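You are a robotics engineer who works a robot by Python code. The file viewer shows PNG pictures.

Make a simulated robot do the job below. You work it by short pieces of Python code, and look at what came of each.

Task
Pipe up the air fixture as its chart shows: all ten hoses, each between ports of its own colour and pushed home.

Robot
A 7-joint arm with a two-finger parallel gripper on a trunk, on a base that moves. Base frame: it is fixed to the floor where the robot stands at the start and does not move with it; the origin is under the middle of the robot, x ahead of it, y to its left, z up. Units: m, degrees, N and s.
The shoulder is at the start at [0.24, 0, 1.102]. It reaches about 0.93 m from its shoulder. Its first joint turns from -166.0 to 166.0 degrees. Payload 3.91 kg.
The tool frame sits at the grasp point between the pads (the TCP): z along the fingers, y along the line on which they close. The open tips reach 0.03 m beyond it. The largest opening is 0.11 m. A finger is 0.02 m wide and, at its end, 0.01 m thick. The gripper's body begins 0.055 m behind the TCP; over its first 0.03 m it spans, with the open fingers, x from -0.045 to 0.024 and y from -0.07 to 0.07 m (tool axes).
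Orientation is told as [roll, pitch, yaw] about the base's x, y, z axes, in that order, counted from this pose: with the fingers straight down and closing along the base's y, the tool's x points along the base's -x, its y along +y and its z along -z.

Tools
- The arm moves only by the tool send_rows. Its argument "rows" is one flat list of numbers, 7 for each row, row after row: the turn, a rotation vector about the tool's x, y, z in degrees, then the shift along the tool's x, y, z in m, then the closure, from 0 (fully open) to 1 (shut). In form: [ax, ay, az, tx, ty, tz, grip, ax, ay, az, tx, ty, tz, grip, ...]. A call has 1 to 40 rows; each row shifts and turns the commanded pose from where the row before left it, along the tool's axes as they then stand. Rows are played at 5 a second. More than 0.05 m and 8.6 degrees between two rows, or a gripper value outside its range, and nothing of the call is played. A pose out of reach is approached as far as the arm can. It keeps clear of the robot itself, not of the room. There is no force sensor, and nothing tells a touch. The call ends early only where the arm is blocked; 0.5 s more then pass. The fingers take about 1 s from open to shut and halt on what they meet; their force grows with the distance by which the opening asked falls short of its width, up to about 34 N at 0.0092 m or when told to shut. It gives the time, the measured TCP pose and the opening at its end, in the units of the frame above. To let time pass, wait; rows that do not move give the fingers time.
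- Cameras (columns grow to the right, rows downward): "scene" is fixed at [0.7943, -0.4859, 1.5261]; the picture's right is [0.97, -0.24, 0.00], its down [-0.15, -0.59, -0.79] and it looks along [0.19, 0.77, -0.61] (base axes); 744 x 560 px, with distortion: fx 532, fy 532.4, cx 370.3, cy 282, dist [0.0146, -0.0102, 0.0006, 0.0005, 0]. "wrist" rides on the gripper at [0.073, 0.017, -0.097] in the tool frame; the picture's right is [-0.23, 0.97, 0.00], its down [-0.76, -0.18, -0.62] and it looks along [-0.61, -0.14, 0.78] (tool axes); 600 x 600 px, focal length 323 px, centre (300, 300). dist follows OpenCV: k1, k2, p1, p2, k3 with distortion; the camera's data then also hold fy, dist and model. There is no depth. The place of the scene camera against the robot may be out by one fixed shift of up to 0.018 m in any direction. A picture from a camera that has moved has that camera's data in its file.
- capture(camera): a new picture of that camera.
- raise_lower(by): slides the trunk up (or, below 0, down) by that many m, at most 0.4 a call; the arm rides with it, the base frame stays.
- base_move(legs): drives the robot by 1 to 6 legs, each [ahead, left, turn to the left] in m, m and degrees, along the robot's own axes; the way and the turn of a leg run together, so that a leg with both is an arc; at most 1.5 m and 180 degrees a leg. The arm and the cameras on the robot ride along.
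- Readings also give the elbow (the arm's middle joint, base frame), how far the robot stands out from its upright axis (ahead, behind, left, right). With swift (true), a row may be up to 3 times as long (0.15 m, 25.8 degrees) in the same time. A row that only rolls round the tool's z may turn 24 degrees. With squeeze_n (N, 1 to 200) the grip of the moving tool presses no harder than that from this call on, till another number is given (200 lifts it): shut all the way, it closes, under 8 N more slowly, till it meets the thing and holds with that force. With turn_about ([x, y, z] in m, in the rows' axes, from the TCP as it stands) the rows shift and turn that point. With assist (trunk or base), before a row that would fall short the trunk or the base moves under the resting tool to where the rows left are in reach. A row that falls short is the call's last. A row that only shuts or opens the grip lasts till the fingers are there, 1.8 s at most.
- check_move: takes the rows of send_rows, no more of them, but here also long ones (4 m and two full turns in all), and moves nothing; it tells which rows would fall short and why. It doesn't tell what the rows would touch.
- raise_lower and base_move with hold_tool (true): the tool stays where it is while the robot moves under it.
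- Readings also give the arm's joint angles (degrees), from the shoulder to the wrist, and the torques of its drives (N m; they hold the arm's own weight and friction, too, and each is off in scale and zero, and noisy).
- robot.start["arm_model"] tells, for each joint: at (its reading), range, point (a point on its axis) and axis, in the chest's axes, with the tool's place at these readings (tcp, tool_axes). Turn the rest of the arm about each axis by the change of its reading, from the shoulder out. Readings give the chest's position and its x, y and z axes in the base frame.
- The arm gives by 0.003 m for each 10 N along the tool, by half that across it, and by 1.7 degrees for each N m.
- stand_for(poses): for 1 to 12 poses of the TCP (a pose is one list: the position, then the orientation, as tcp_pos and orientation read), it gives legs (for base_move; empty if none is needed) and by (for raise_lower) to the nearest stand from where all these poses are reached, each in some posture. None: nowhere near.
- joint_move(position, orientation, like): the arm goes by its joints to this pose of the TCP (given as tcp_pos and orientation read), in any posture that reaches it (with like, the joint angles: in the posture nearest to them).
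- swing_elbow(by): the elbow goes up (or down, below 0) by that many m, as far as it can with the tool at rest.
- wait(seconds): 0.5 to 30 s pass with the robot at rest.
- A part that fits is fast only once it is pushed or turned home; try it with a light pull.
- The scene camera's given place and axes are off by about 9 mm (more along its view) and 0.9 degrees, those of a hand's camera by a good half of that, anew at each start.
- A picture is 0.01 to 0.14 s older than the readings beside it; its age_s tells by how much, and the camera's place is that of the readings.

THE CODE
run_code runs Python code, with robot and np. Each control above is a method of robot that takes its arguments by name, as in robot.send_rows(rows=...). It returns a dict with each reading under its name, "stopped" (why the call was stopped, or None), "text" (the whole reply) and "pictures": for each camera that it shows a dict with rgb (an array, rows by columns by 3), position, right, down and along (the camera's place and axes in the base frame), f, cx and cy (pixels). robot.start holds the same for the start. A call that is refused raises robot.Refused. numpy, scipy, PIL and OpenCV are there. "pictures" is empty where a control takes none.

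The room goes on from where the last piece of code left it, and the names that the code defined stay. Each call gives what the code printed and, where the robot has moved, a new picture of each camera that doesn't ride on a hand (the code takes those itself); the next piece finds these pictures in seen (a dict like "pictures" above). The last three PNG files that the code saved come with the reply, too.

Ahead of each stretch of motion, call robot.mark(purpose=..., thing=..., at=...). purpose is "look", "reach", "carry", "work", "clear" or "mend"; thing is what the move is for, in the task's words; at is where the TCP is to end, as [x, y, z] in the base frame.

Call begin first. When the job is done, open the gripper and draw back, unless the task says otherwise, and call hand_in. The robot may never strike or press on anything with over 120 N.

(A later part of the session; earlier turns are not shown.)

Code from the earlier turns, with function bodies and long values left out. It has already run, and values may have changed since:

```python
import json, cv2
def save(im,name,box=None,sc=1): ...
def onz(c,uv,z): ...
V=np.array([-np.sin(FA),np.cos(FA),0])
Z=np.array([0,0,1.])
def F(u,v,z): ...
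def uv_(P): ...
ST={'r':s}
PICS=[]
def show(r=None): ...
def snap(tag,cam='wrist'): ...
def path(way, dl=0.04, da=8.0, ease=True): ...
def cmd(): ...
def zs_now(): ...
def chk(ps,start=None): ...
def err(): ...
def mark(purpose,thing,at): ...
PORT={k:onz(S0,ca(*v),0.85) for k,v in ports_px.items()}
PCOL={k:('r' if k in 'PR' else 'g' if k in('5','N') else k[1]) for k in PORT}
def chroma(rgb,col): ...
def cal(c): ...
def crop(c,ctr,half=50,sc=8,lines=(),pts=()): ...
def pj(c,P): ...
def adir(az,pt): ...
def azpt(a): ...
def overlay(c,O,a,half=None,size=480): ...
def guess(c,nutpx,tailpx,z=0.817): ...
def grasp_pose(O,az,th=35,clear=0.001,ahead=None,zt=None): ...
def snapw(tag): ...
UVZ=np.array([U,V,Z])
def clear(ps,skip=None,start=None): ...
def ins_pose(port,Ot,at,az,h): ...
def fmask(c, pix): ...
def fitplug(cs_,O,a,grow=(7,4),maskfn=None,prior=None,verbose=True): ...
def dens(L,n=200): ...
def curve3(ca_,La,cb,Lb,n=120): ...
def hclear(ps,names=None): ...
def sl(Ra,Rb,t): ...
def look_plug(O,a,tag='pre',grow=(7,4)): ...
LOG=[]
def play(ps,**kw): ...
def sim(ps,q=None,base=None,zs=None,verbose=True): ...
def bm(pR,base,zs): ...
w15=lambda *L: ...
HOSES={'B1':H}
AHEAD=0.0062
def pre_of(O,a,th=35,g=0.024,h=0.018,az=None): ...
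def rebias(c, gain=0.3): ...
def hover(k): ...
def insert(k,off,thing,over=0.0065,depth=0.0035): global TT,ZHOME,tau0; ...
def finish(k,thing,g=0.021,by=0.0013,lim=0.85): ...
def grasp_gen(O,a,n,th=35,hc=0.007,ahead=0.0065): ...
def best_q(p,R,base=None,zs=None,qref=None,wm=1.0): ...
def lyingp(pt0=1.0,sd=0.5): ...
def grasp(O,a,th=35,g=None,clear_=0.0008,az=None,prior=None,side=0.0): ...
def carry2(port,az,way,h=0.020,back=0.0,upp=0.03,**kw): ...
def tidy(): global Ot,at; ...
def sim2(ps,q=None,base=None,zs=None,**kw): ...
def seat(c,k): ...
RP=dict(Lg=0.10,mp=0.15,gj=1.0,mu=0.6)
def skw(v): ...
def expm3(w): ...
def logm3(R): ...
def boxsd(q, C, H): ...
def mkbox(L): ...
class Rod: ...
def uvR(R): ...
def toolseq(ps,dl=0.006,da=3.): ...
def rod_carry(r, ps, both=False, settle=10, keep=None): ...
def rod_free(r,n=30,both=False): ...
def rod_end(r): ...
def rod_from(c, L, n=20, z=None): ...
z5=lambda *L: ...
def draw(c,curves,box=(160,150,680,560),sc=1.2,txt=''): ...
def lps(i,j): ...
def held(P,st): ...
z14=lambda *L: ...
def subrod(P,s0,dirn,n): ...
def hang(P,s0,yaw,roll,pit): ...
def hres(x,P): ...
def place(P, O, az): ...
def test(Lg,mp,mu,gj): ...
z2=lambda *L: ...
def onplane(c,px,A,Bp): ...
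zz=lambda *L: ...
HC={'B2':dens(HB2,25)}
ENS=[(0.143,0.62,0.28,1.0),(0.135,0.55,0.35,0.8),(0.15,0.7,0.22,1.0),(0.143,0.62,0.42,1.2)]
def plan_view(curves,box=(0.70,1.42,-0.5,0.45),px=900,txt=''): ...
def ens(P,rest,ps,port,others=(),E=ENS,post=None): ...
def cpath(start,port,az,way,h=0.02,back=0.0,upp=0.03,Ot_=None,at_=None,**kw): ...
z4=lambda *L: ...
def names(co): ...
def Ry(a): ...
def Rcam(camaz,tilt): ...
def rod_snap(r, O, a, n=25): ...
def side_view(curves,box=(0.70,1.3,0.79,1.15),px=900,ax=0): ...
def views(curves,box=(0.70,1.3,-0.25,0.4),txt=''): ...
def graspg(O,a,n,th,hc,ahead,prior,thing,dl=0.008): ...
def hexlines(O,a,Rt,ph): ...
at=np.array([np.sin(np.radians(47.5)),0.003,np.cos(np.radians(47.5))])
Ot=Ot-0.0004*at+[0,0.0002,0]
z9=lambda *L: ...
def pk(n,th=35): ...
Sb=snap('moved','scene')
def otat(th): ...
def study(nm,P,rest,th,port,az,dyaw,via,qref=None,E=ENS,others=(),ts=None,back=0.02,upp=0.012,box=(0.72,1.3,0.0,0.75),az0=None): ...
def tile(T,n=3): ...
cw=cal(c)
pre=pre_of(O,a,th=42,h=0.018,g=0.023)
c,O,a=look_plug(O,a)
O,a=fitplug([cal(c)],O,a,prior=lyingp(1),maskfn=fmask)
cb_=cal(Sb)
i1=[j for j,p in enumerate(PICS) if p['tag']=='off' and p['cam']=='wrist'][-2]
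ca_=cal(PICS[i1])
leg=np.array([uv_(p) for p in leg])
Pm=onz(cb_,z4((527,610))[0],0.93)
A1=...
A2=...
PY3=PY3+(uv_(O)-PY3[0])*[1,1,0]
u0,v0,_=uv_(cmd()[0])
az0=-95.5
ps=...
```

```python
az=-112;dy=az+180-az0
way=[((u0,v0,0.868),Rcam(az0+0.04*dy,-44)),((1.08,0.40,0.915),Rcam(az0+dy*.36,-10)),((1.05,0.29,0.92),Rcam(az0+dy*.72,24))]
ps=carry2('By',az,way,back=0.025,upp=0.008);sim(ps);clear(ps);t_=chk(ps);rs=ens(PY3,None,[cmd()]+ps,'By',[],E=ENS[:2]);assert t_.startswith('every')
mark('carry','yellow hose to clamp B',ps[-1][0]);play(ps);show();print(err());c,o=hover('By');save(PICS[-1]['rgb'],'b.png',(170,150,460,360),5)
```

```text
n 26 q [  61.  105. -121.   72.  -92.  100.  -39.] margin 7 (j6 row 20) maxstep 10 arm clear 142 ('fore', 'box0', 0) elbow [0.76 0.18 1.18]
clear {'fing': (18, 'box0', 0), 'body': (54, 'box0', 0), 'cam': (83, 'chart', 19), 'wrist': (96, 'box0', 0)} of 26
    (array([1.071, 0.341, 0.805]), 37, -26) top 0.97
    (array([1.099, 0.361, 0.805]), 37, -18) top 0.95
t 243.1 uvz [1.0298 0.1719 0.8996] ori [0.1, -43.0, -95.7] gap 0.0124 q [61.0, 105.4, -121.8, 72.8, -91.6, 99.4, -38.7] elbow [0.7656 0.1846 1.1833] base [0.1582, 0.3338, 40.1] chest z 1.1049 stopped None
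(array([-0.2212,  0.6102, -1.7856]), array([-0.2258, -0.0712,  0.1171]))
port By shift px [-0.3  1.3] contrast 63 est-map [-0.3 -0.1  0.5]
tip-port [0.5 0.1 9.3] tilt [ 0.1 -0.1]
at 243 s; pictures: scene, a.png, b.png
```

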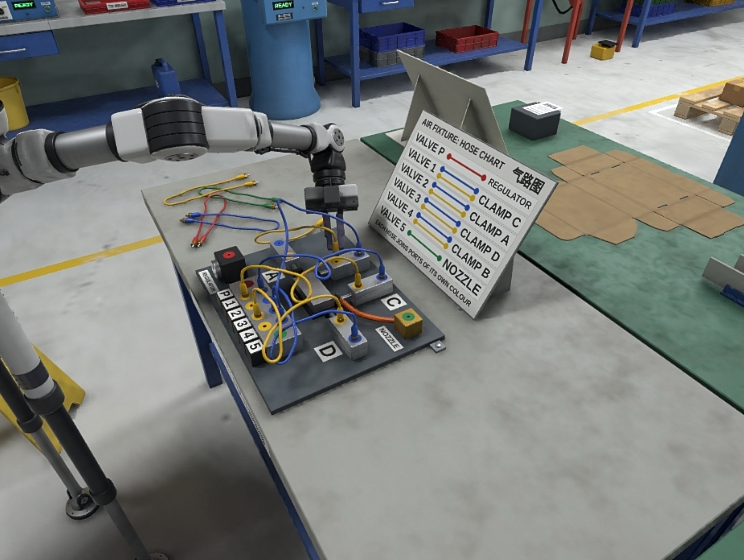

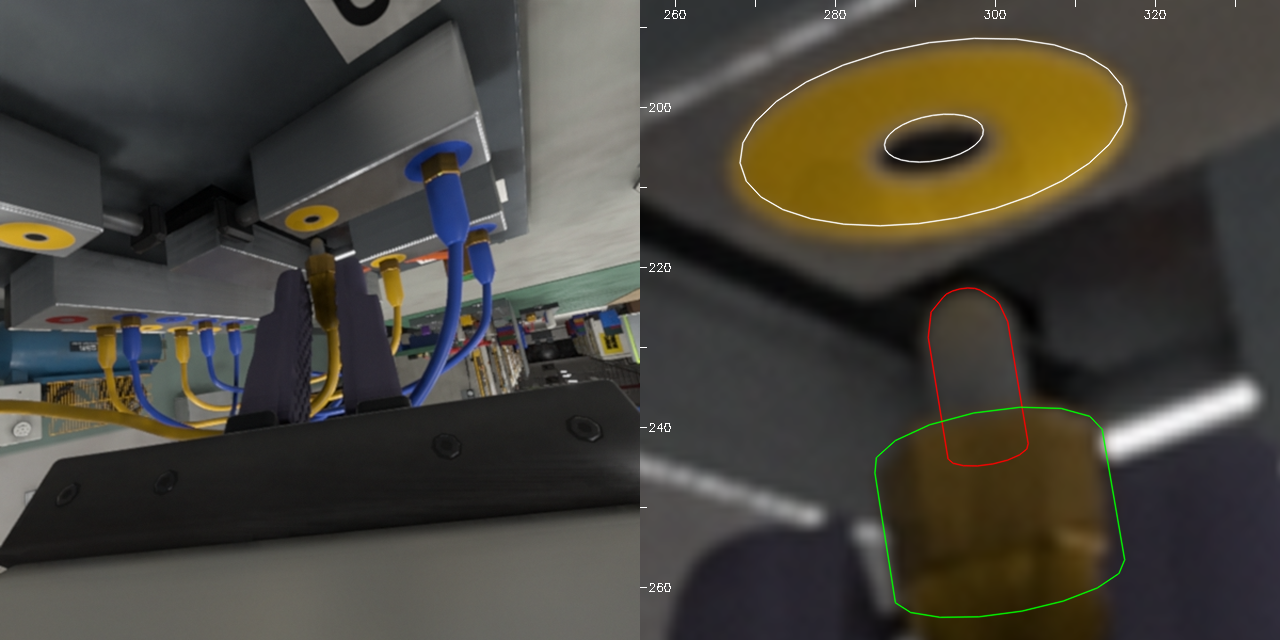

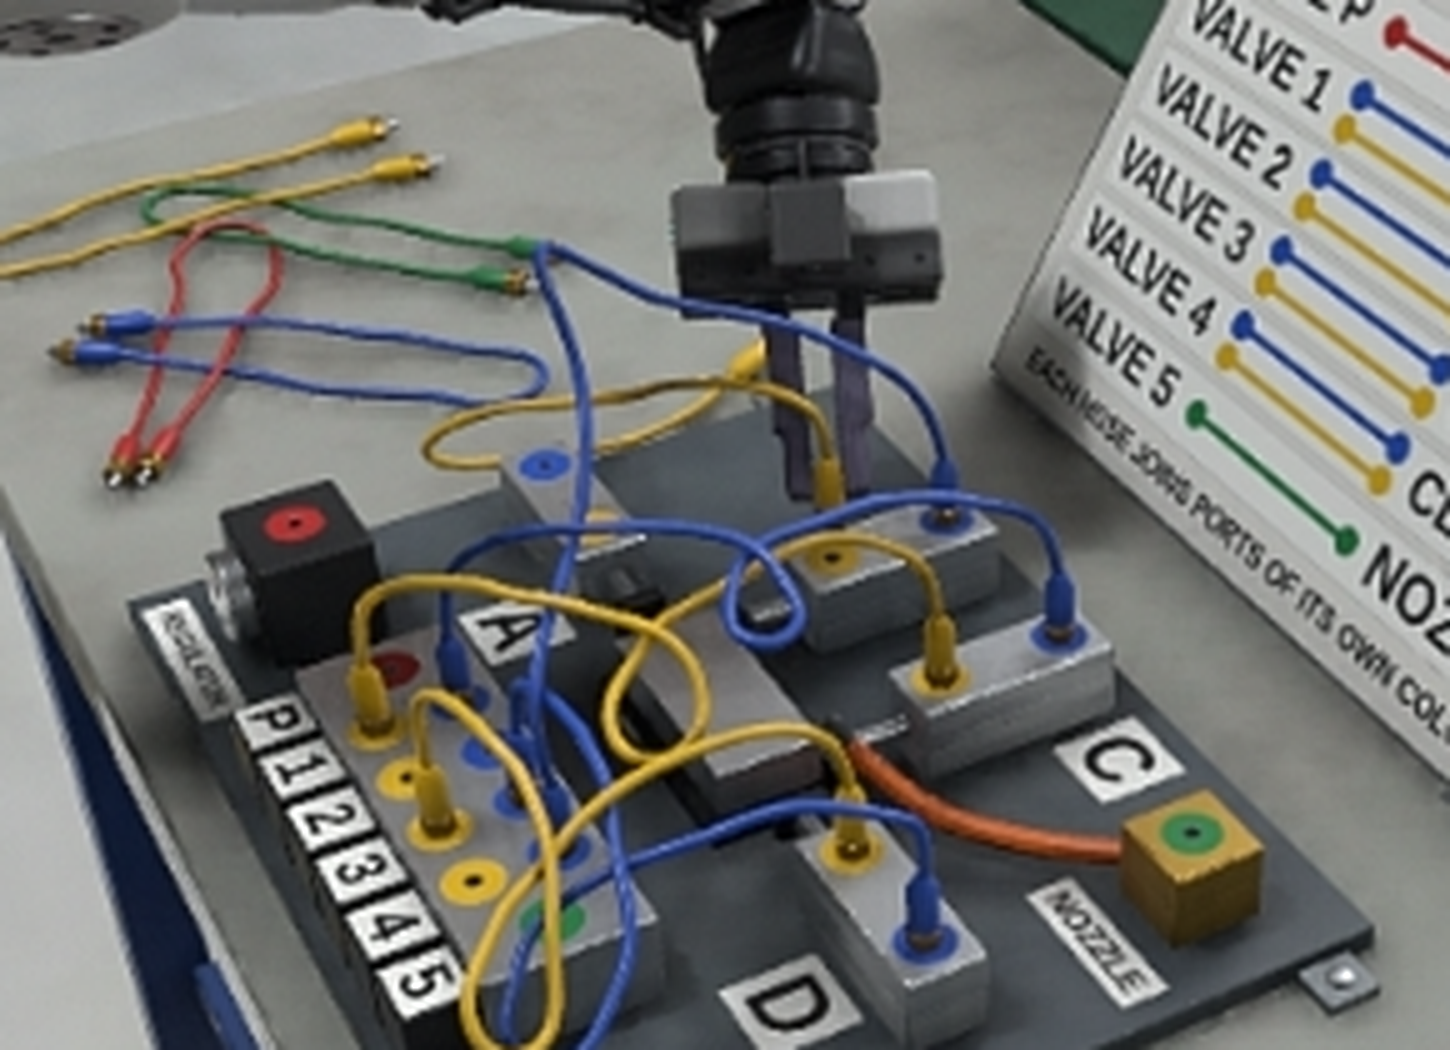

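```python
ok=insert('By',o+0.0004*Z,'yellow hose into clamp B',over=0.007);print(ok,ST.get('press'))
```

```text
enter err [0.1 1.1 0.8] force [-0.8 -0.   2.5] seat 7.0 edges [-1.3, -0.1] GAP 7.7 fingers 0.0124
press err [0.1 1.3 5.7] force [-0.7  0.9 13.5] seat -0.3 edges [-1.3, -1.0] GAP 0.85 fingers 0.0124
True (np.float64(-0.3), 0.85, np.float64(13.5))
at 246 s; pictures: scene, a.png
```

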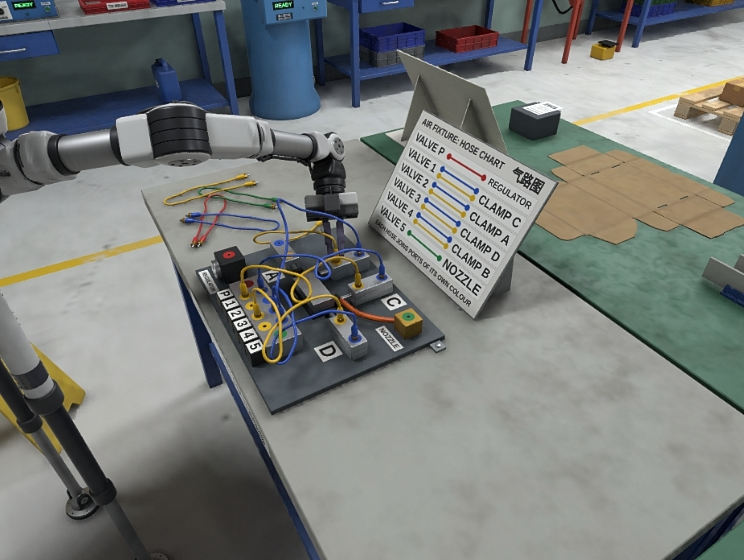

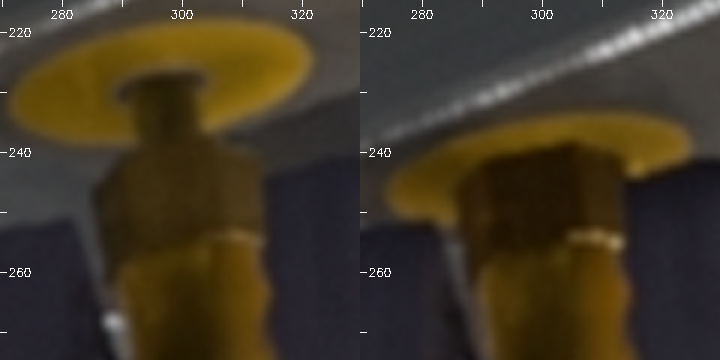

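```python
from scipy.ndimage import map_coordinates
def samp(I,u): return np.stack([map_coordinates(I[...,k],[u[...,1],u[...,0]],order=1,mode='nearest') for k in range(3)],-1)
def nutgap(c,k,pic=False,sr=5,half=None):
    cc=cal(c);I=np.log(cv2.GaussianBlur(c['rgb'].astype(np.float32),(0,0),0.6)+12);P=PORT[k];dv=cc['position']-P;a0=np.arctan2(dv[1],dv[0]);sc=cc['f']/np.linalg.norm(dv);el=np.degrees(np.arcsin(dv[2]/np.linalg.norm(dv)))
    ch=chroma(c['rgb'],PCOL[k]).astype(np.float32);ch=cv2.GaussianBlur(ch,(0,0),0.6)
    an=a0+np.radians(np.linspace(-100,100,61));E=pj(cc,P+0.0117*np.c_[np.cos(an),np.sin(an),0*an]);t=np.gradient(E,axis=0);n=np.c_[t[:,1],-t[:,0]];n/=np.linalg.norm(n,axis=1)[:,None];n*=np.sign(((E-pj(cc,P))*n).sum(1))[:,None]
    g=np.arange(-sr,sr+.01,0.1);S=np.stack(np.meshgrid(g,g),-1).reshape(-1,1,2);f=lambda u:map_coordinates(ch,[u[...,1],u[...,0]],order=1,mode='nearest')
    v=(f(E+S-0.7*n)-f(E+S+0.7*n)).mean(1);sh=S[np.argmax(v),0];best=(-1,)
    up=pj(cc,P+0.001*Z)-pj(cc,P);up/=np.linalg.norm(up)
    for ph in np.arange(0,60,4):
        aa=a0+np.radians(np.linspace(-55,55,25));r=0.0066*np.cos(np.pi/6)/np.cos((aa-a0-np.radians(ph))%(np.pi/3)-np.pi/6);ring=np.c_[r*np.cos(aa),r*np.sin(aa),0*aa]
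        hs=np.arange(-0.001,0.0035,0.00005);u=pj(cc,(P+ring[None]+hs[:,None,None]*Z).reshape(-1,3)).reshape(len(hs),-1,2)+sh
        d=np.linalg.norm((samp(I,u-0.7*up)-samp(I,u+0.7*up)).mean(1),axis=1);j=np.argmax(d)
        if d[j]>best[0]: best=(d[j],hs[j],ph,u[j])
    if pic: 
        half=half or int(min([15,20,30],key=lambda h:abs(h-0.014*sc)));im=crop(c,pj(cc,P)+sh+up*0.004*sc,half,300//(2*half)*1,[(E+sh,(255,255,255)),(best[3],(0,255,0))]);cv2.putText(im,'%s %.2f el%d'%(k,best[1]*1000,el),(5,290),0,0.7,(255,255,255),2);return im
    return round(best[1]*1000,2),round(el),round(float(best[0]),2)
def nearest_port(c):
    tip=c['p']+c['R']@[0.006,0,0.04];return min(PORT,key=lambda k:np.linalg.norm(PORT[k]-tip))
T=[]
for p in PICS:
    if p['cam']=='wrist' and p['tag']=='open' or p is PICS[-1]:
        T.append(nutgap(p,nearest_port(p),True))
save(tile(T,6),'a.png')
```

```text
at 246 s; pictures: a.png
```

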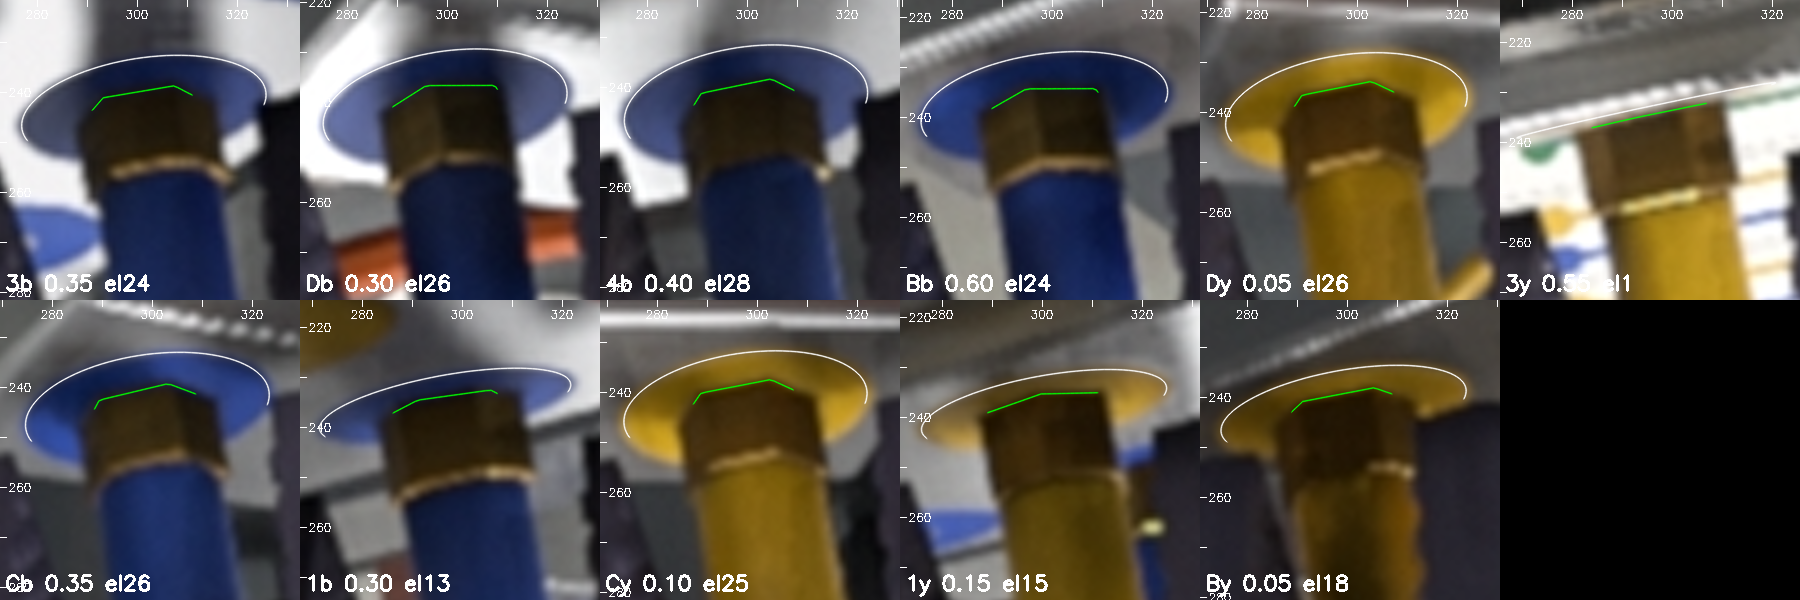

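```python
ok=finish('By','yellow hose in clamp B',g=0.021,by=0.002);print(ok,nutgap(PICS[-1],'By'));assert ok
p0,R0c,g0=cmd();HOSES['Y3']=rs[1].nodes()@UVZ
ps=path([cmd(),(p0-0.02*R0c[:,2]+0.003*Z,R0c,g0),(F(1.065,0.245,0.945),Rcam(62,28),.023),(F(1.085,0.345,0.96),Rcam(42,-8),.024)],dl=0.035);sim(ps);clear(ps,skip='By');hclear(ps[2:],['B2','Y3']);t_=chk(ps);assert t_.startswith('every')
mark('reach','free end of the yellow hose',ps[-1][0]);play(ps);show();Wa=snapw('way');Sa=snap('way','scene');save(Wa['rgb'],'a.png',None,2);save(Sa['rgb'],'b.png',(170,150,460,360),5)
```

```text
pull err [ 0.1  0.9 -2.8] force [-0.8 -2.8 -3.4] seat -0.3 edges [-1.4, -1.0] GAP 0.9 fingers 0.0124
open err [ 0.7 -0.   0.5] force [-0.1  0.3  0.6] seat 2.2 edges [1.5, 1.6] GAP 0.65 fingers 0.0214
True (np.float64(-0.05), 20, 0.58)
n 10 q [ 67. 103. -98.  78. -74.  77.  -9.] margin 13 (j6 row 2) maxstep 6 arm clear 163 ('fore', 'chart', 0) elbow [0.74 0.16 1.18]
clear {'fing': (18, 'box6', 0), 'body': (69, 'Bb', 0), 'cam': (86, 'box1', 0), 'wrist': (134, 'Bb', 0)} of 10
hose clear {'B2': (41, 'fing', 0, [1.06, 0.15, 0.92]), 'Y3': (37, 'fing', 0, [1.0, 0.19, 0.93])}
t 250.5 uvz [1.0854 0.345  0.9592] ori [0.2, 8.0, -121.3] gap 0.0233 q [67.7, 103.5, -97.8, 79.1, -74.2, 77.1, -8.7] elbow [0.7429 0.1555 1.1849] base [0.1582, 0.3338, 40.1] chest z 1.1044 stopped None
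at 251 s; pictures: scene, a.png, b.png
```

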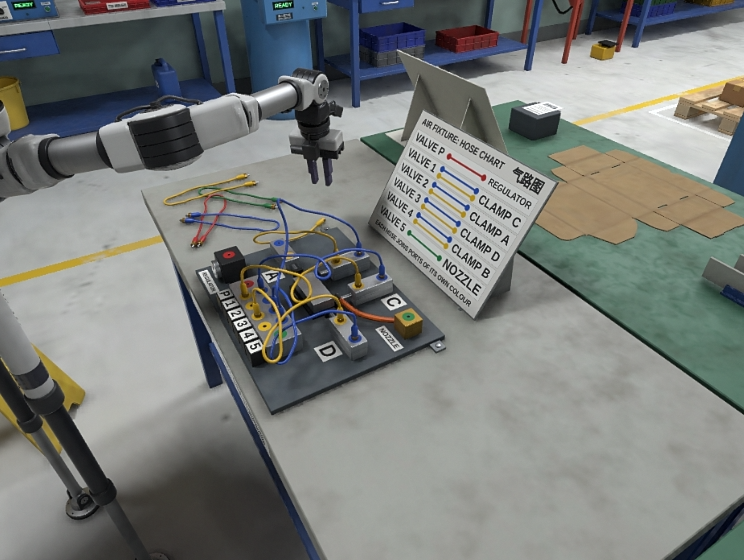

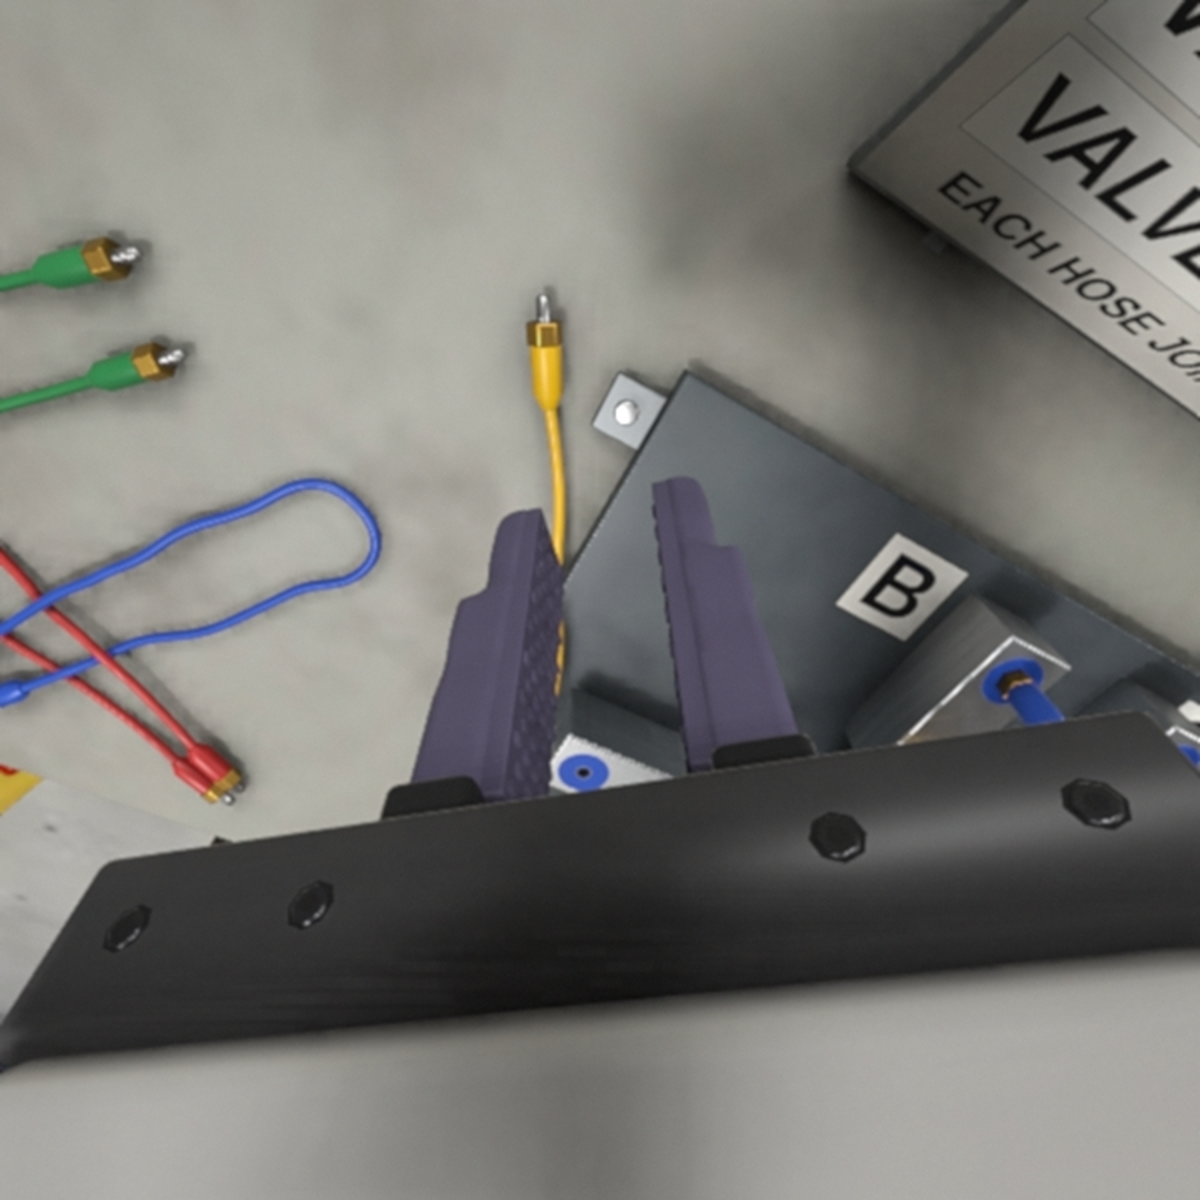

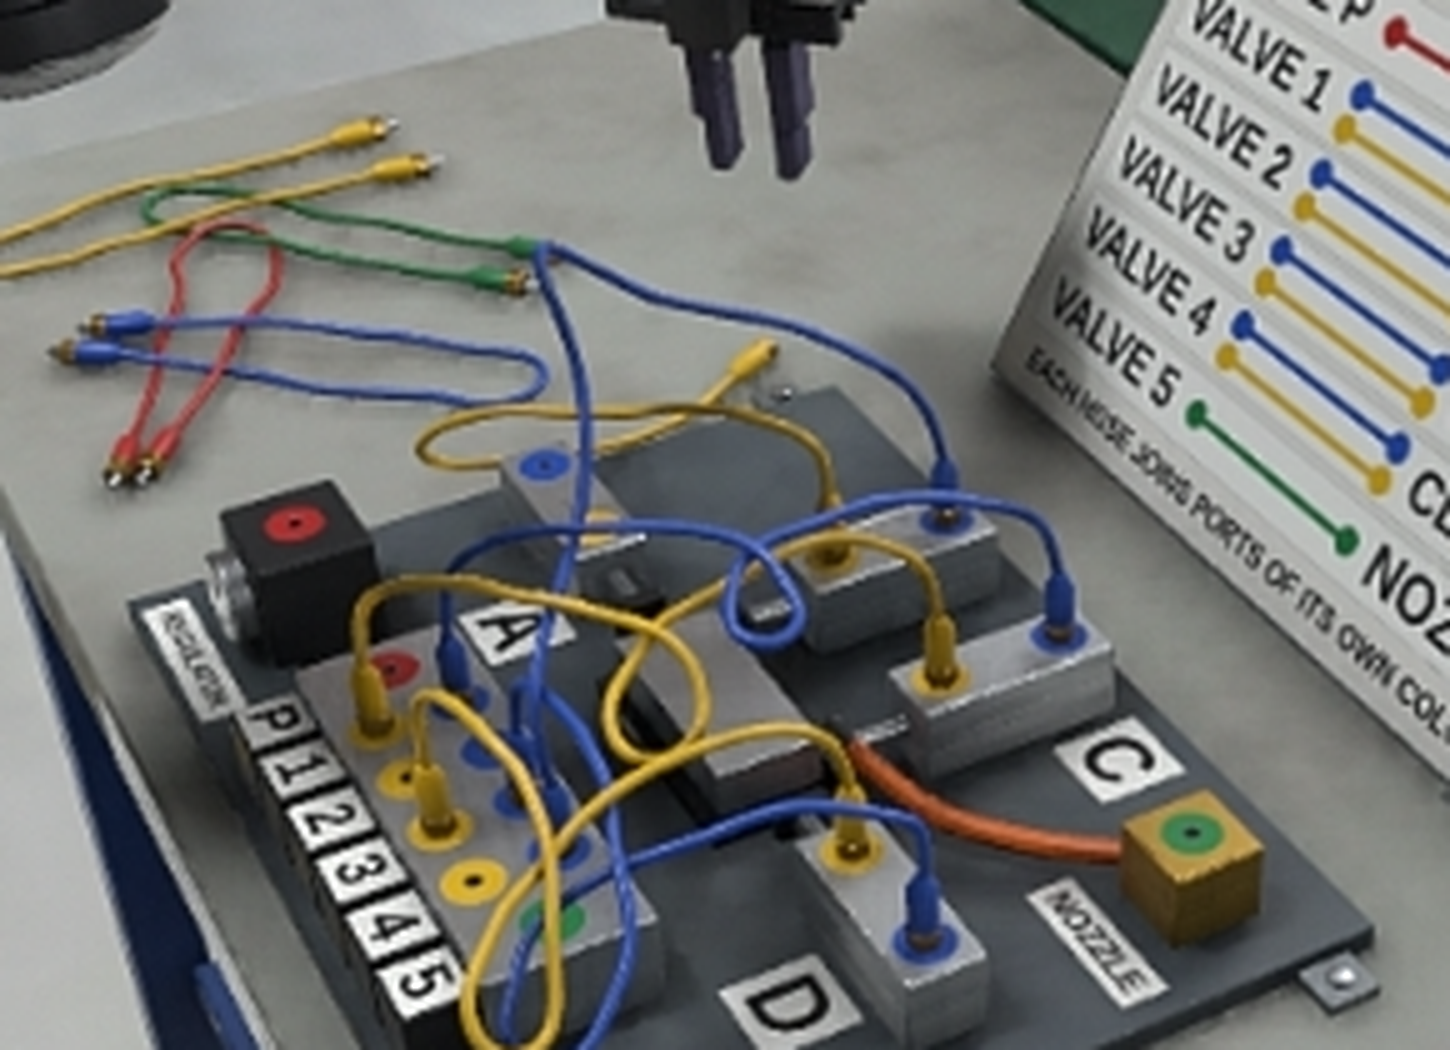

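```python
cw=cal(Wa);O,a=guess(cw,(271.5,167),(274.5,205),z=0.808)
O,a=fitplug([cw],O,adir(azpt(a)[0],-6),prior=lyingp(-6,6),maskfn=fmask)
rY3=rod_snap(rs[1],O,a);save(np.hstack([overlay(cw,O,a,half=40,size=640),draw(Sa,[(rY3.nodes(),(255,0,0))],box=(200,170,400,330),sc=4)]),'a.png')
th=38;pg,Rg,n=grasp_gen(O,a,Z,th,0.006,0.006);clear([(pg,Rg,0.024)]);Ot1=Rg.T@(O-pg);at1=Rg.T@a;pre=(pg+0.02*Z,Rg,0.024);az0=azpt(a)[0]
ps0=path([cmd(),(pre[0]+F(0.008,0.005,0.04),sl(cmd()[1],Rg,.7),.024),pre]);q1,_,_=sim(ps0);clear(ps0);hclear(ps0,['B2'])
for az in(-20,0,15,30):
    p,R=ins_pose('4y',Ot1,at1,az,0)
    try: print(az,best_q(p,R).round(),bm((p,R),ST['r']['robot x, y, heading'],zs_now()),end=' ');clear([(p,R,0.02)]);hclear([(p,R,0.02)],['B1','Y1','Y2'])
    except Exception as e: print(az,'none')
```

```text
O [1.1003 0.3836 0.8061] az,pitch [31.2 -3.9] sd [0.1 0.1 0.1] [0.4 2.1] shift []
clear {'fing': (0, 'box0', 0), 'body': (23, 'box1', 0), 'cam': (132, 'box1', 0), 'wrist': (30, 'box4', 0)} of 1
n 7 q [  86.   85. -104.  104. -116.   31.   23.] margin 21 (j2 row 0) maxstep 11 arm clear 89 ('fore', 'box4', 6) elbow [0.66 0.07 1.07]
clear {'fing': (20, 'box0', 6), 'body': (43, 'box1', 6), 'cam': (152, 'box1', 6), 'wrist': (48, 'box4', 6)} of 7
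hose clear {'B2': (42, 'wrist', 6, [0.93, 0.19, 1.0])}
-20 [ 143.   91. -100.  131. -121.   51. -138.] 16 clear {'fing': (1, '3y', 0), 'body': (49, '1y', 0), 'cam': (86, 'box2', 0), 'wrist': (120, '1y', 0)} of 1
hose clear {'Y2': (4, 'fing', 0, [0.81, 0.06, 0.88]), 'B1': (31, 'fing', 0, [0.85, 0.06, 0.89]), 'Y1': (21, 'body', 0, [0.82, 0.11, 0.93])}
0 none
15 [ 140.  103. -107.  117.  -67.   34.  150.] 21 clear {'fing': (4, 'box2', 0), 'body': (63, 'box2', 0), 'cam': (102, 'box2', 0), 'wrist': (123, 'box2', 0)} of 1
hose clear {'Y2': (16, 'fing', 0, [0.81, 0.06, 0.88]), 'B1': (31, 'body', 0, [0.8, -0.06, 0.91]), 'Y1': (55, 'body', 0, [0.84, 0.07, 0.96])}
30 [ 138.   98. -104.  109.  -56.   46.  127.] 25 clear {'fing': (4, 'box2', 0), 'body': (62, 'box2', 0), 'cam': (91, 'box2', 0), 'wrist': (117, 'box2', 0)} of 1
hose clear {'Y2': (6, 'body', 0, [0.79, -0.06, 0.91]), 'B1': (16, 'body', 0, [0.8, -0.06, 0.9]), 'Y1': (55, 'body', 0, [0.86, 0.02, 0.97])}
at 251 s; pictures: a.png
```

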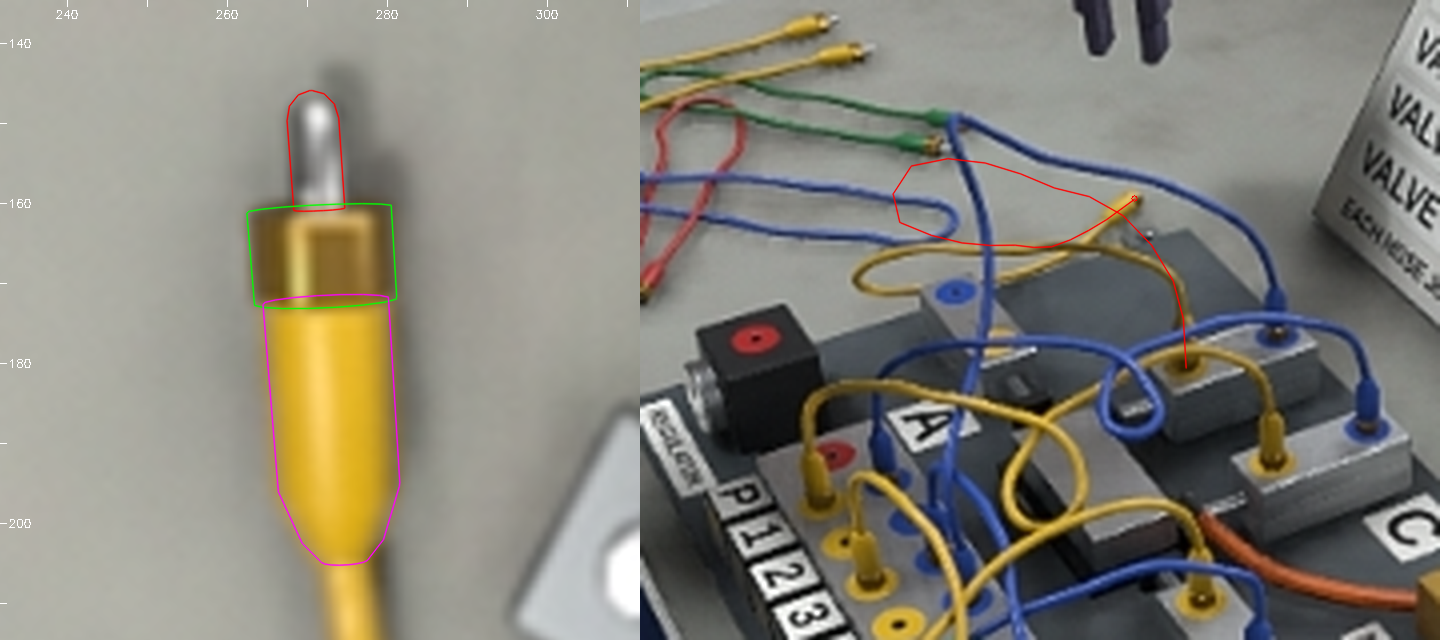

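```python
for az,dy in((15,164),(15,-196),(25,-186),(-12,137)):
    way=[((1.075,0.365,0.88),Rcam(az0+0.04*dy,-44)),((1.0,0.30,1.04),Rcam(az0+0.3*dy,-15)),((0.88,0.17,1.09),Rcam(az0+0.6*dy,5)),((0.77,0.04,1.0),Rcam(az0+0.92*dy,28))]
    ps=cpath((pg,Rg),'4y',az,way,Ot_=Ot1,at_=at1,back=0.025,upp=0.008);print(az,dy,end=' ');sim(ps,q1);print(sim2(ps,q1)[::4].round())
```

```text
15 164 SHORT 0.271 n 26 q [ 153.   84.  -81.  124.  -90.   81. -172.] margin 0 (j7 row 21) maxstep 17 arm clear 93 ('fore', 'box4', 0) elbow [0.27 0.07 1.07]
SHORT 0.271 [[  85.   87. -105.  103. -109.   31.   17.]
 [  84.   99.  -90.   94.  -69.   62.  -28.]
 [  85.  107.  -86.   91.  -63.   87.  -54.]
 [  97.  110.  -79.  100.  -68.   96.  -84.]
 [ 116.  105.  -72.  114.  -77.   96. -119.]
 [ 137.   89.  -71.  124.  -88.   85. -162.]
 [ 164.   96.  -87.  136.  -79.   70. -172.]]
15 -196 n 30 q [144.  88. -94. 117. -80.  51. 157.] margin 13 (j2 row 14) maxstep 9 arm clear 90 ('elbow', '1y', 0) elbow [0.31 0.04 1.09]
[[  85.   85. -103.  104. -119.   35.   28.]
 [  81.   99.  -91.  107. -106.   65.   53.]
 [  82.  108.  -85.  103.  -87.   85.   70.]
 [  91.  111.  -81.  100.  -73.   94.   89.]
 [ 105.  111.  -78.  102.  -63.   95.  108.]
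 [ 122.  108.  -78.  106.  -59.   90.  124.]
 [ 138.  100.  -81.  113.  -62.   76.  139.]
 [ 147.   88.  -94.  118.  -78.   52.  155.]]
25 -186 n 29 q [142.  88. -94. 112. -71.  55. 142.] margin 12 (j2 row 14) maxstep 8 arm clear 90 ('elbow', '1y', 0) elbow [0.33 0.04 1.09]
[[  85.   85. -103.  104. -118.   34.   27.]
 [  82.  100.  -91.  107. -105.   65.   52.]
 [  83.  109.  -85.  102.  -85.   85.   68.]
 [  92.  111.  -82.  100.  -71.   94.   86.]
 [ 107.  111.  -79.  102.  -61.   95.  104.]
 [ 125.  107.  -79.  107.  -57.   89.  120.]
 [ 139.   98.  -84.  111.  -60.   74.  133.]
 [ 142.   88.  -94.  112.  -71.   55.  142.]]
-12 137 n 24 q [ 145.   77.  -90.  129. -113.   62. -159.] margin 11 (j7 row 22) maxstep 16 arm clear 92 ('fore', 'box4', 0) elbow [0.31 0.06 1.03]
[[  85.   87. -105.  103. -110.   31.   18.]
 [  84.  100.  -91.   95.  -70.   62.  -23.]
 [  86.  109.  -86.   93.  -63.   86.  -48.]
 [ 102.  112.  -79.  103.  -68.   96.  -79.]
 [ 125.  104.  -73.  119.  -82.   92. -115.]
 [ 144.   87.  -79.  130. -101.   73. -149.]]
at 251 s; pictures: none, as the robot has not moved
```

```python
iL=[i for i,l in enumerate(LOG) if len(l['ps'])==26][-1];T=[];R3=[]
for e in[(0.12,0.3,0.3,1.0),(0.11,0.22,0.3,0.7),(0.125,0.45,0.28,0.6),(0.10,0.15,0.3,1.0),(0.12,0.4,0.25,0.4),(0.13,0.4,0.25,0.4)]:
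    RP.update(zip(('Lg','mp','mu','gj'),e));r=Rod(PY3);rod_free(r,3);rod_carry(r,lps(iL,iL+2));rod_free(r,15);print(e,rod_end(r));R3.append(r)
    T.append(draw(Sa,[(r.nodes(),(255,0,0))],box=(200,170,400,330),sc=3,txt=str(e)))
save(tile(T,3),'a.png')
```

```text
(0.12, 0.3, 0.3, 1.0) (array([1.094, 0.351, 0.805]), 35, -12)
(0.11, 0.22, 0.3, 0.7) (array([1.116, 0.376, 0.805]), 34, -3)
(0.125, 0.45, 0.28, 0.6) (array([1.105, 0.366, 0.805]), 38, -9)
(0.1, 0.15, 0.3, 1.0) (array([1.131, 0.381, 0.805]), 34, -3)
(0.12, 0.4, 0.25, 0.4) (array([1.111, 0.373, 0.805]), 39, -8)
(0.13, 0.4, 0.25, 0.4) (array([1.085, 0.357, 0.805]), 38, -14)
at 251 s; pictures: a.png
```

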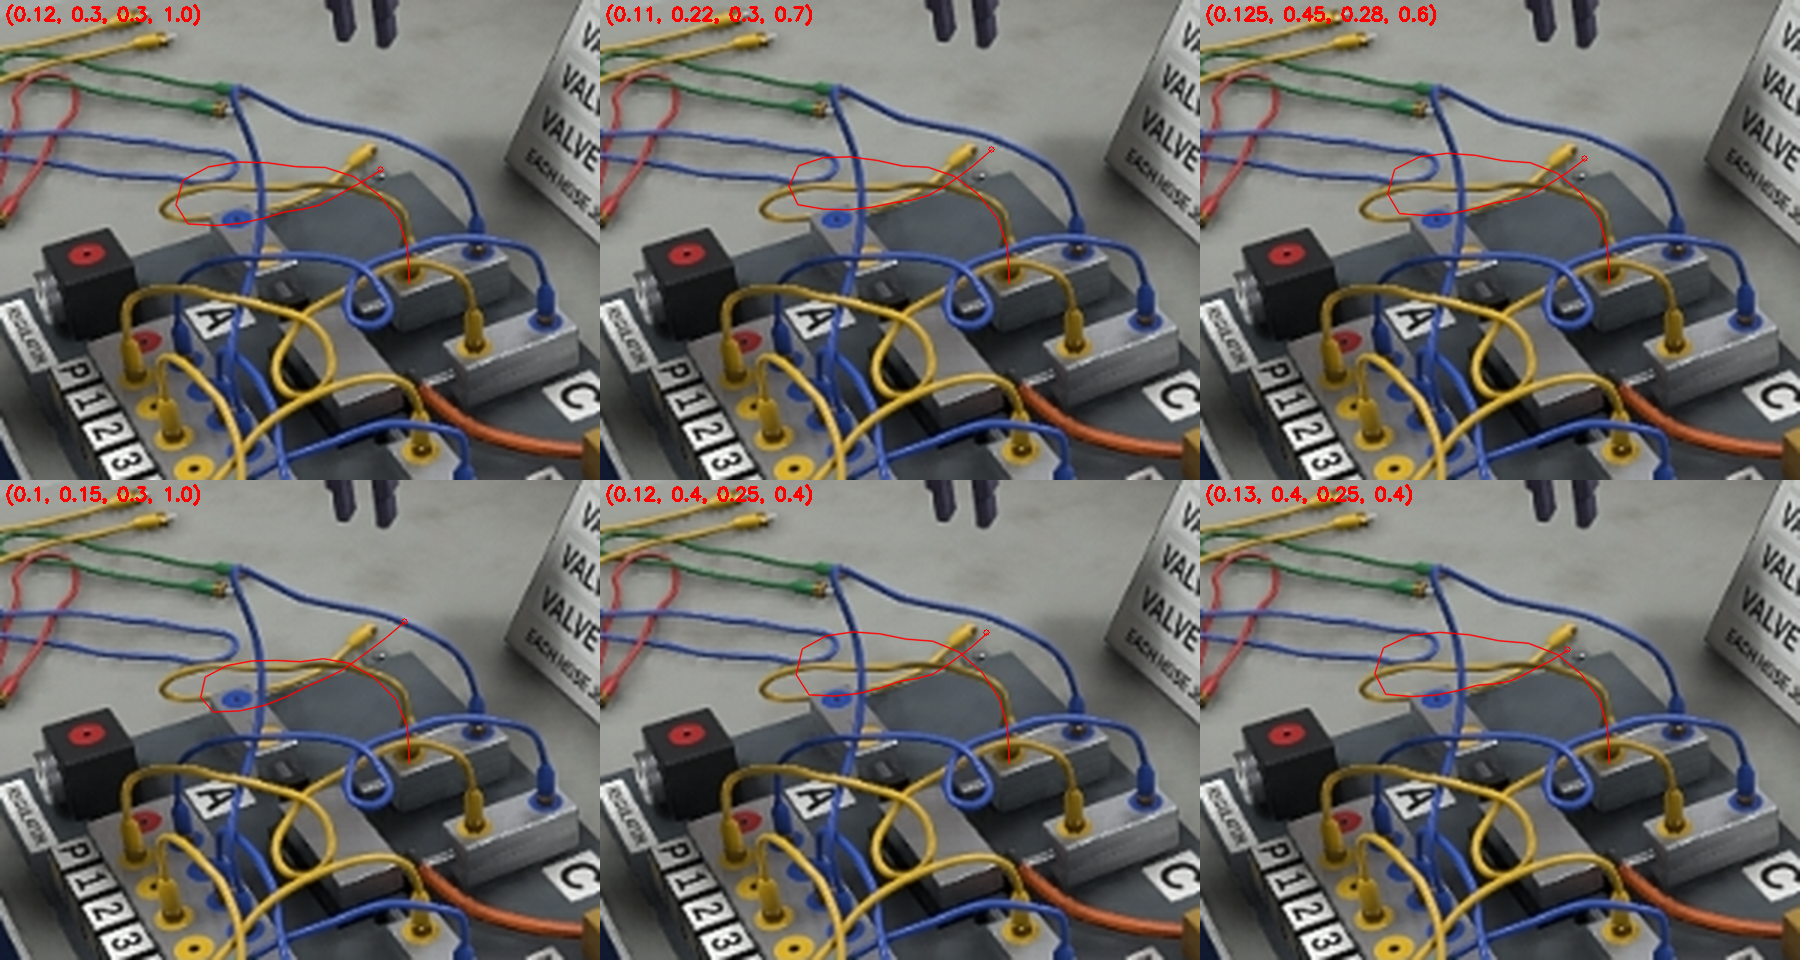

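```python
ENS=[(0.11,0.22,0.27,0.85),(0.10,0.15,0.27,1.0),(0.125,0.4,0.25,0.7),(0.115,0.28,0.35,0.8)];RP.update(zip(('Lg','mp','mu','gj'),ENS[0]))
rY3=rod_snap(R3[1],O,a);T=[]
for az,dy in((15,-196),(-12,137)):
    way=[((1.075,0.365,0.88),Rcam(az0+0.04*dy,-44)),((1.0,0.30,1.04),Rcam(az0+0.3*dy,-15)),((0.88,0.17,1.09),Rcam(az0+0.6*dy,5)),((0.77,0.04,1.0),Rcam(az0+0.92*dy,28))]
    ps=cpath((pg,Rg),'4y',az,way,Ot_=Ot1,at_=at1,back=0.025,upp=0.008);hclear(ps,['B1','B2','B3','Y1','Y2'])
    r=rY3.copy();K=[];rod_carry(r,[(pg,Rg,0)]+ps+[(ps[-1][0]-0.02*Z,ps[-1][1],0)],both=True,keep=K);print(max(np.linalg.norm(k[1]-k[-2]) for k in K));rod_free(r,15,both=True)
    T.append(views([(h,(0,0,0)) for h in HC.values()]+[(k,(255,160,160)) for k in K[::15]]+[(r.nodes(),(255,0,0))],box=(0.68,1.2,-0.15,0.45)))
save(np.hstack(T),'a.png')
```

```text
hose clear {'B2': (27, 'fing', 29, [0.85, 0.03, 0.89]), 'Y2': (16, 'fing', 29, [0.81, 0.06, 0.89]), 'B1': (37, 'fing', 29, [0.85, 0.06, 0.89]), 'B3': (91, 'fing', 29, [0.85, 0.13, 0.9]), 'Y1': (52, 'fing', 26, [0.85, 0.05, 0.96])}
0.2847234998559642
hose clear {'B2': (27, 'fing', 23, [0.85, 0.03, 0.89]), 'Y2': (8, 'fing', 23, [0.81, 0.06, 0.91]), 'B1': (32, 'fing', 23, [0.85, 0.06, 0.89]), 'B3': (72, 'body', 23, [0.86, 0.12, 0.94]), 'Y1': (41, 'body', 23, [0.83, 0.1, 0.94])}
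0.2924176818009885
at 251 s; pictures: a.png
```

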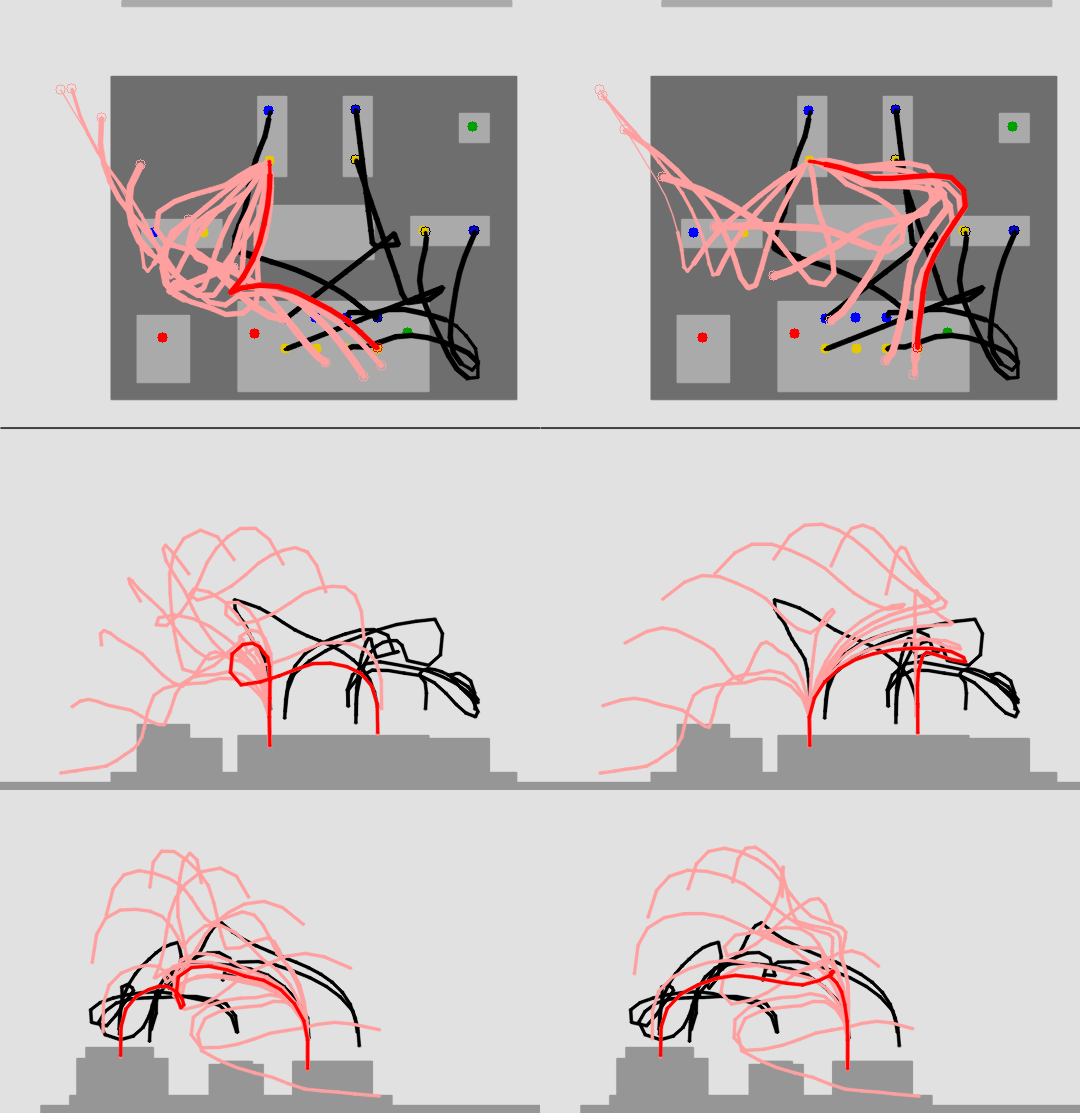

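```python
assert chk(ps0).startswith('every');mark('reach','free end of the yellow hose',pre[0]);play(ps0);show()
c=snapw('pre');print(rebias(c));O,a=fitplug([cal(c)],O,a,prior=lyingp(-3,4),maskfn=fmask)
O2,a2=fitplug([cal(c),cw],O,a,prior=lyingp(-3,8),maskfn=fmask)
save(np.hstack([cv2.resize(c['rgb'],(720,720),interpolation=cv2.INTER_CUBIC),overlay(cal(c),O,a,half=60,size=720)]),'a.png')
```

```text
t 252.8 uvz [1.0716 0.3676 0.8471] ori [0.2, 47.8, -132.0] gap 0.0233 q [86.3, 85.7, -104.3, 104.7, -115.6, 31.3, 23.3] elbow [0.6628 0.071  1.0667] base [0.1582, 0.3338, 40.1] chest z 1.1044 stopped None
[-0.076   0.6892 -0.3407]
O [1.1001 0.3832 0.8061] az,pitch [30.6 -3.6] sd [0.1 0.1 0.1] [0.3 1.8] shift []
O [1.1002 0.3835 0.8061] az,pitch [30.8 -3.5] sd [0.4 0.4 0.1] [0.2 1.4] shift [-0.3 -0.3 -0.2  0.2]
at 253 s; pictures: scene, a.png
```

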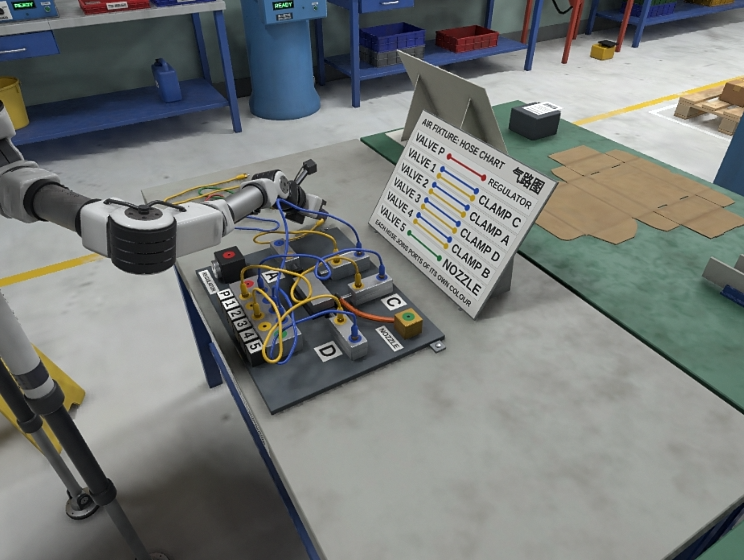

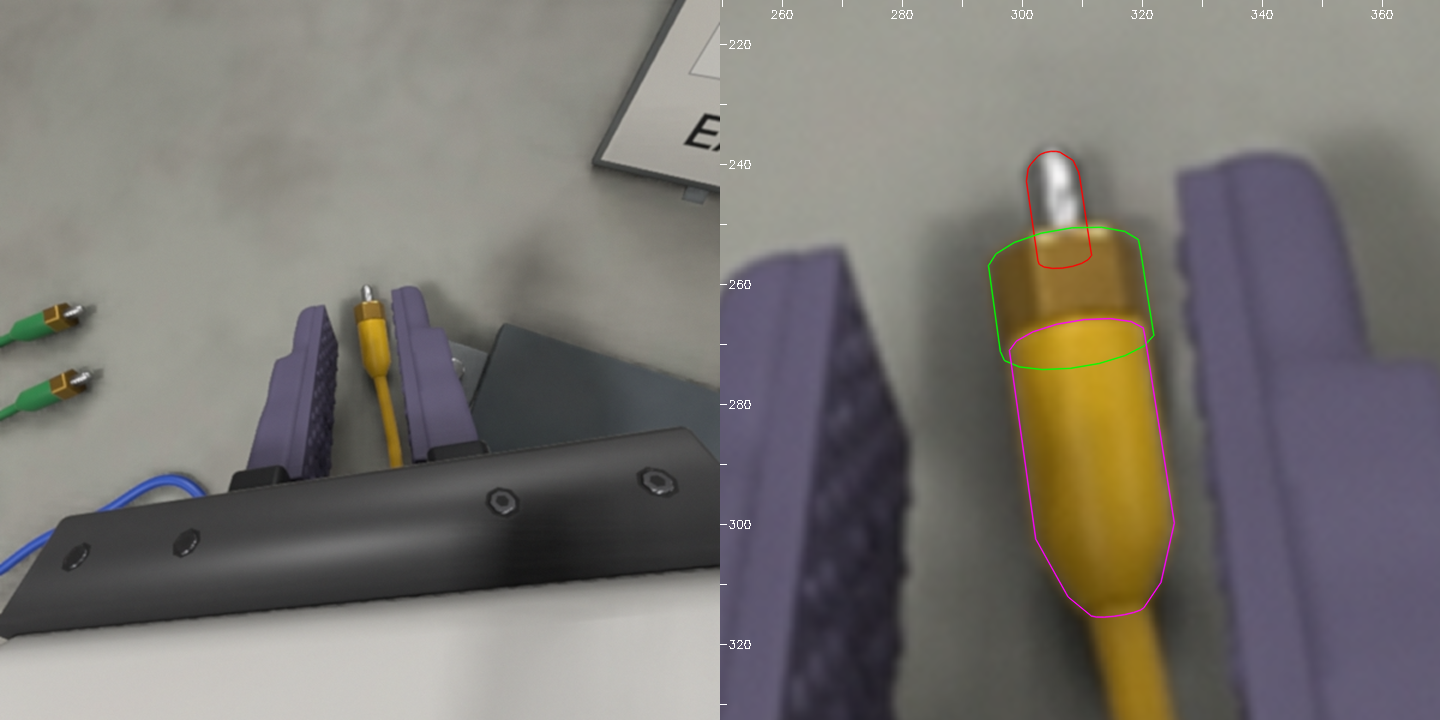

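```python
O,a=O2,a2;c=graspg(O,a,Z,39,0.0055,0.006,lyingp(-2,1.2),'free end of the yellow hose')
az=-10;dy=139
way=[((1.075,0.368,0.88),Rcam(az0+0.04*dy,-42)),((1.01,0.30,1.04),Rcam(az0+0.3*dy,-15)),((0.89,0.15,1.085),Rcam(az0+0.6*dy,5)),((0.775,0.04,1.0),Rcam(az0+0.92*dy,28))]
ps=carry2('4y',az,way,back=0.025,upp=0.008);sim(ps);clear(ps);hclear(ps,['B1','B2','B3','Y1','Y2']);print(chk(ps))
h=ins_pose('4y',Ot,at,az,0);clear([(h[0],h[1],0.019)])
```

```text
clear {'fing': (0, 'box0', 0), 'body': (25, 'box1', 0), 'cam': (133, 'box1', 0), 'wrist': (32, 'box4', 0)} of 1
t 254.6 uvz [1.0716 0.3681 0.8281] ori [-0.5, 47.7, -133.0] gap 0.011 q [85.9, 83.6, -105.3, 103.4, -117.7, 30.9, 23.8] elbow [0.6603 0.0733 1.0544] base [0.1582, 0.3338, 40.1] chest z 1.1044 stopped None
(array([ 0.3328,  1.8623, -0.5955]), array([0.4467, 0.2392, 0.0477]))
O [1.1004 0.3838 0.8061] az,pitch [28.3 -1.9] sd [0.1 0.1 0.1] [0.2 1. ] shift []
in hand [ 5.7  0.5 39.6] [0.6488 0.046  0.7596] theta 40.5
n 24 q [ 147.   76.  -91.  129. -113.   59. -163.] margin 7 (j7 row 22) maxstep 16 arm clear 96 ('fore', 'box4', 0) elbow [0.3  0.06 1.02]
clear {'fing': (10, '3y', 23), 'body': (46, 'box1', 0), 'cam': (105, 'box2', 23), 'wrist': (54, 'box4', 0)} of 24
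hose clear {'B2': (28, 'fing', 23, [0.85, 0.03, 0.89]), 'Y2': (10, 'fing', 23, [0.81, 0.06, 0.91]), 'B1': (32, 'fing', 23, [0.85, 0.06, 0.89]), 'B3': (77, 'body', 23, [0.86, 0.12, 0.93]), 'Y1': (43, 'fing', 20, [0.84, 0.06, 0.96])}
would fall short: row 17, 18, 19, 20, 21, 22, 23 (row 17: the arm would meet the robot's body; short by 0.023 m and 5.0 degrees; another posture of the arm reaches the last pose; with assist the robot looks for a place from which the rows are in reach)
clear {'fing': (3, 'box2', 0), 'body': (60, 'box2', 0), 'cam': (95, 'box2', 0), 'wrist': (123, 'box2', 0)} of 1
at 255 s; pictures: scene, b.png
```

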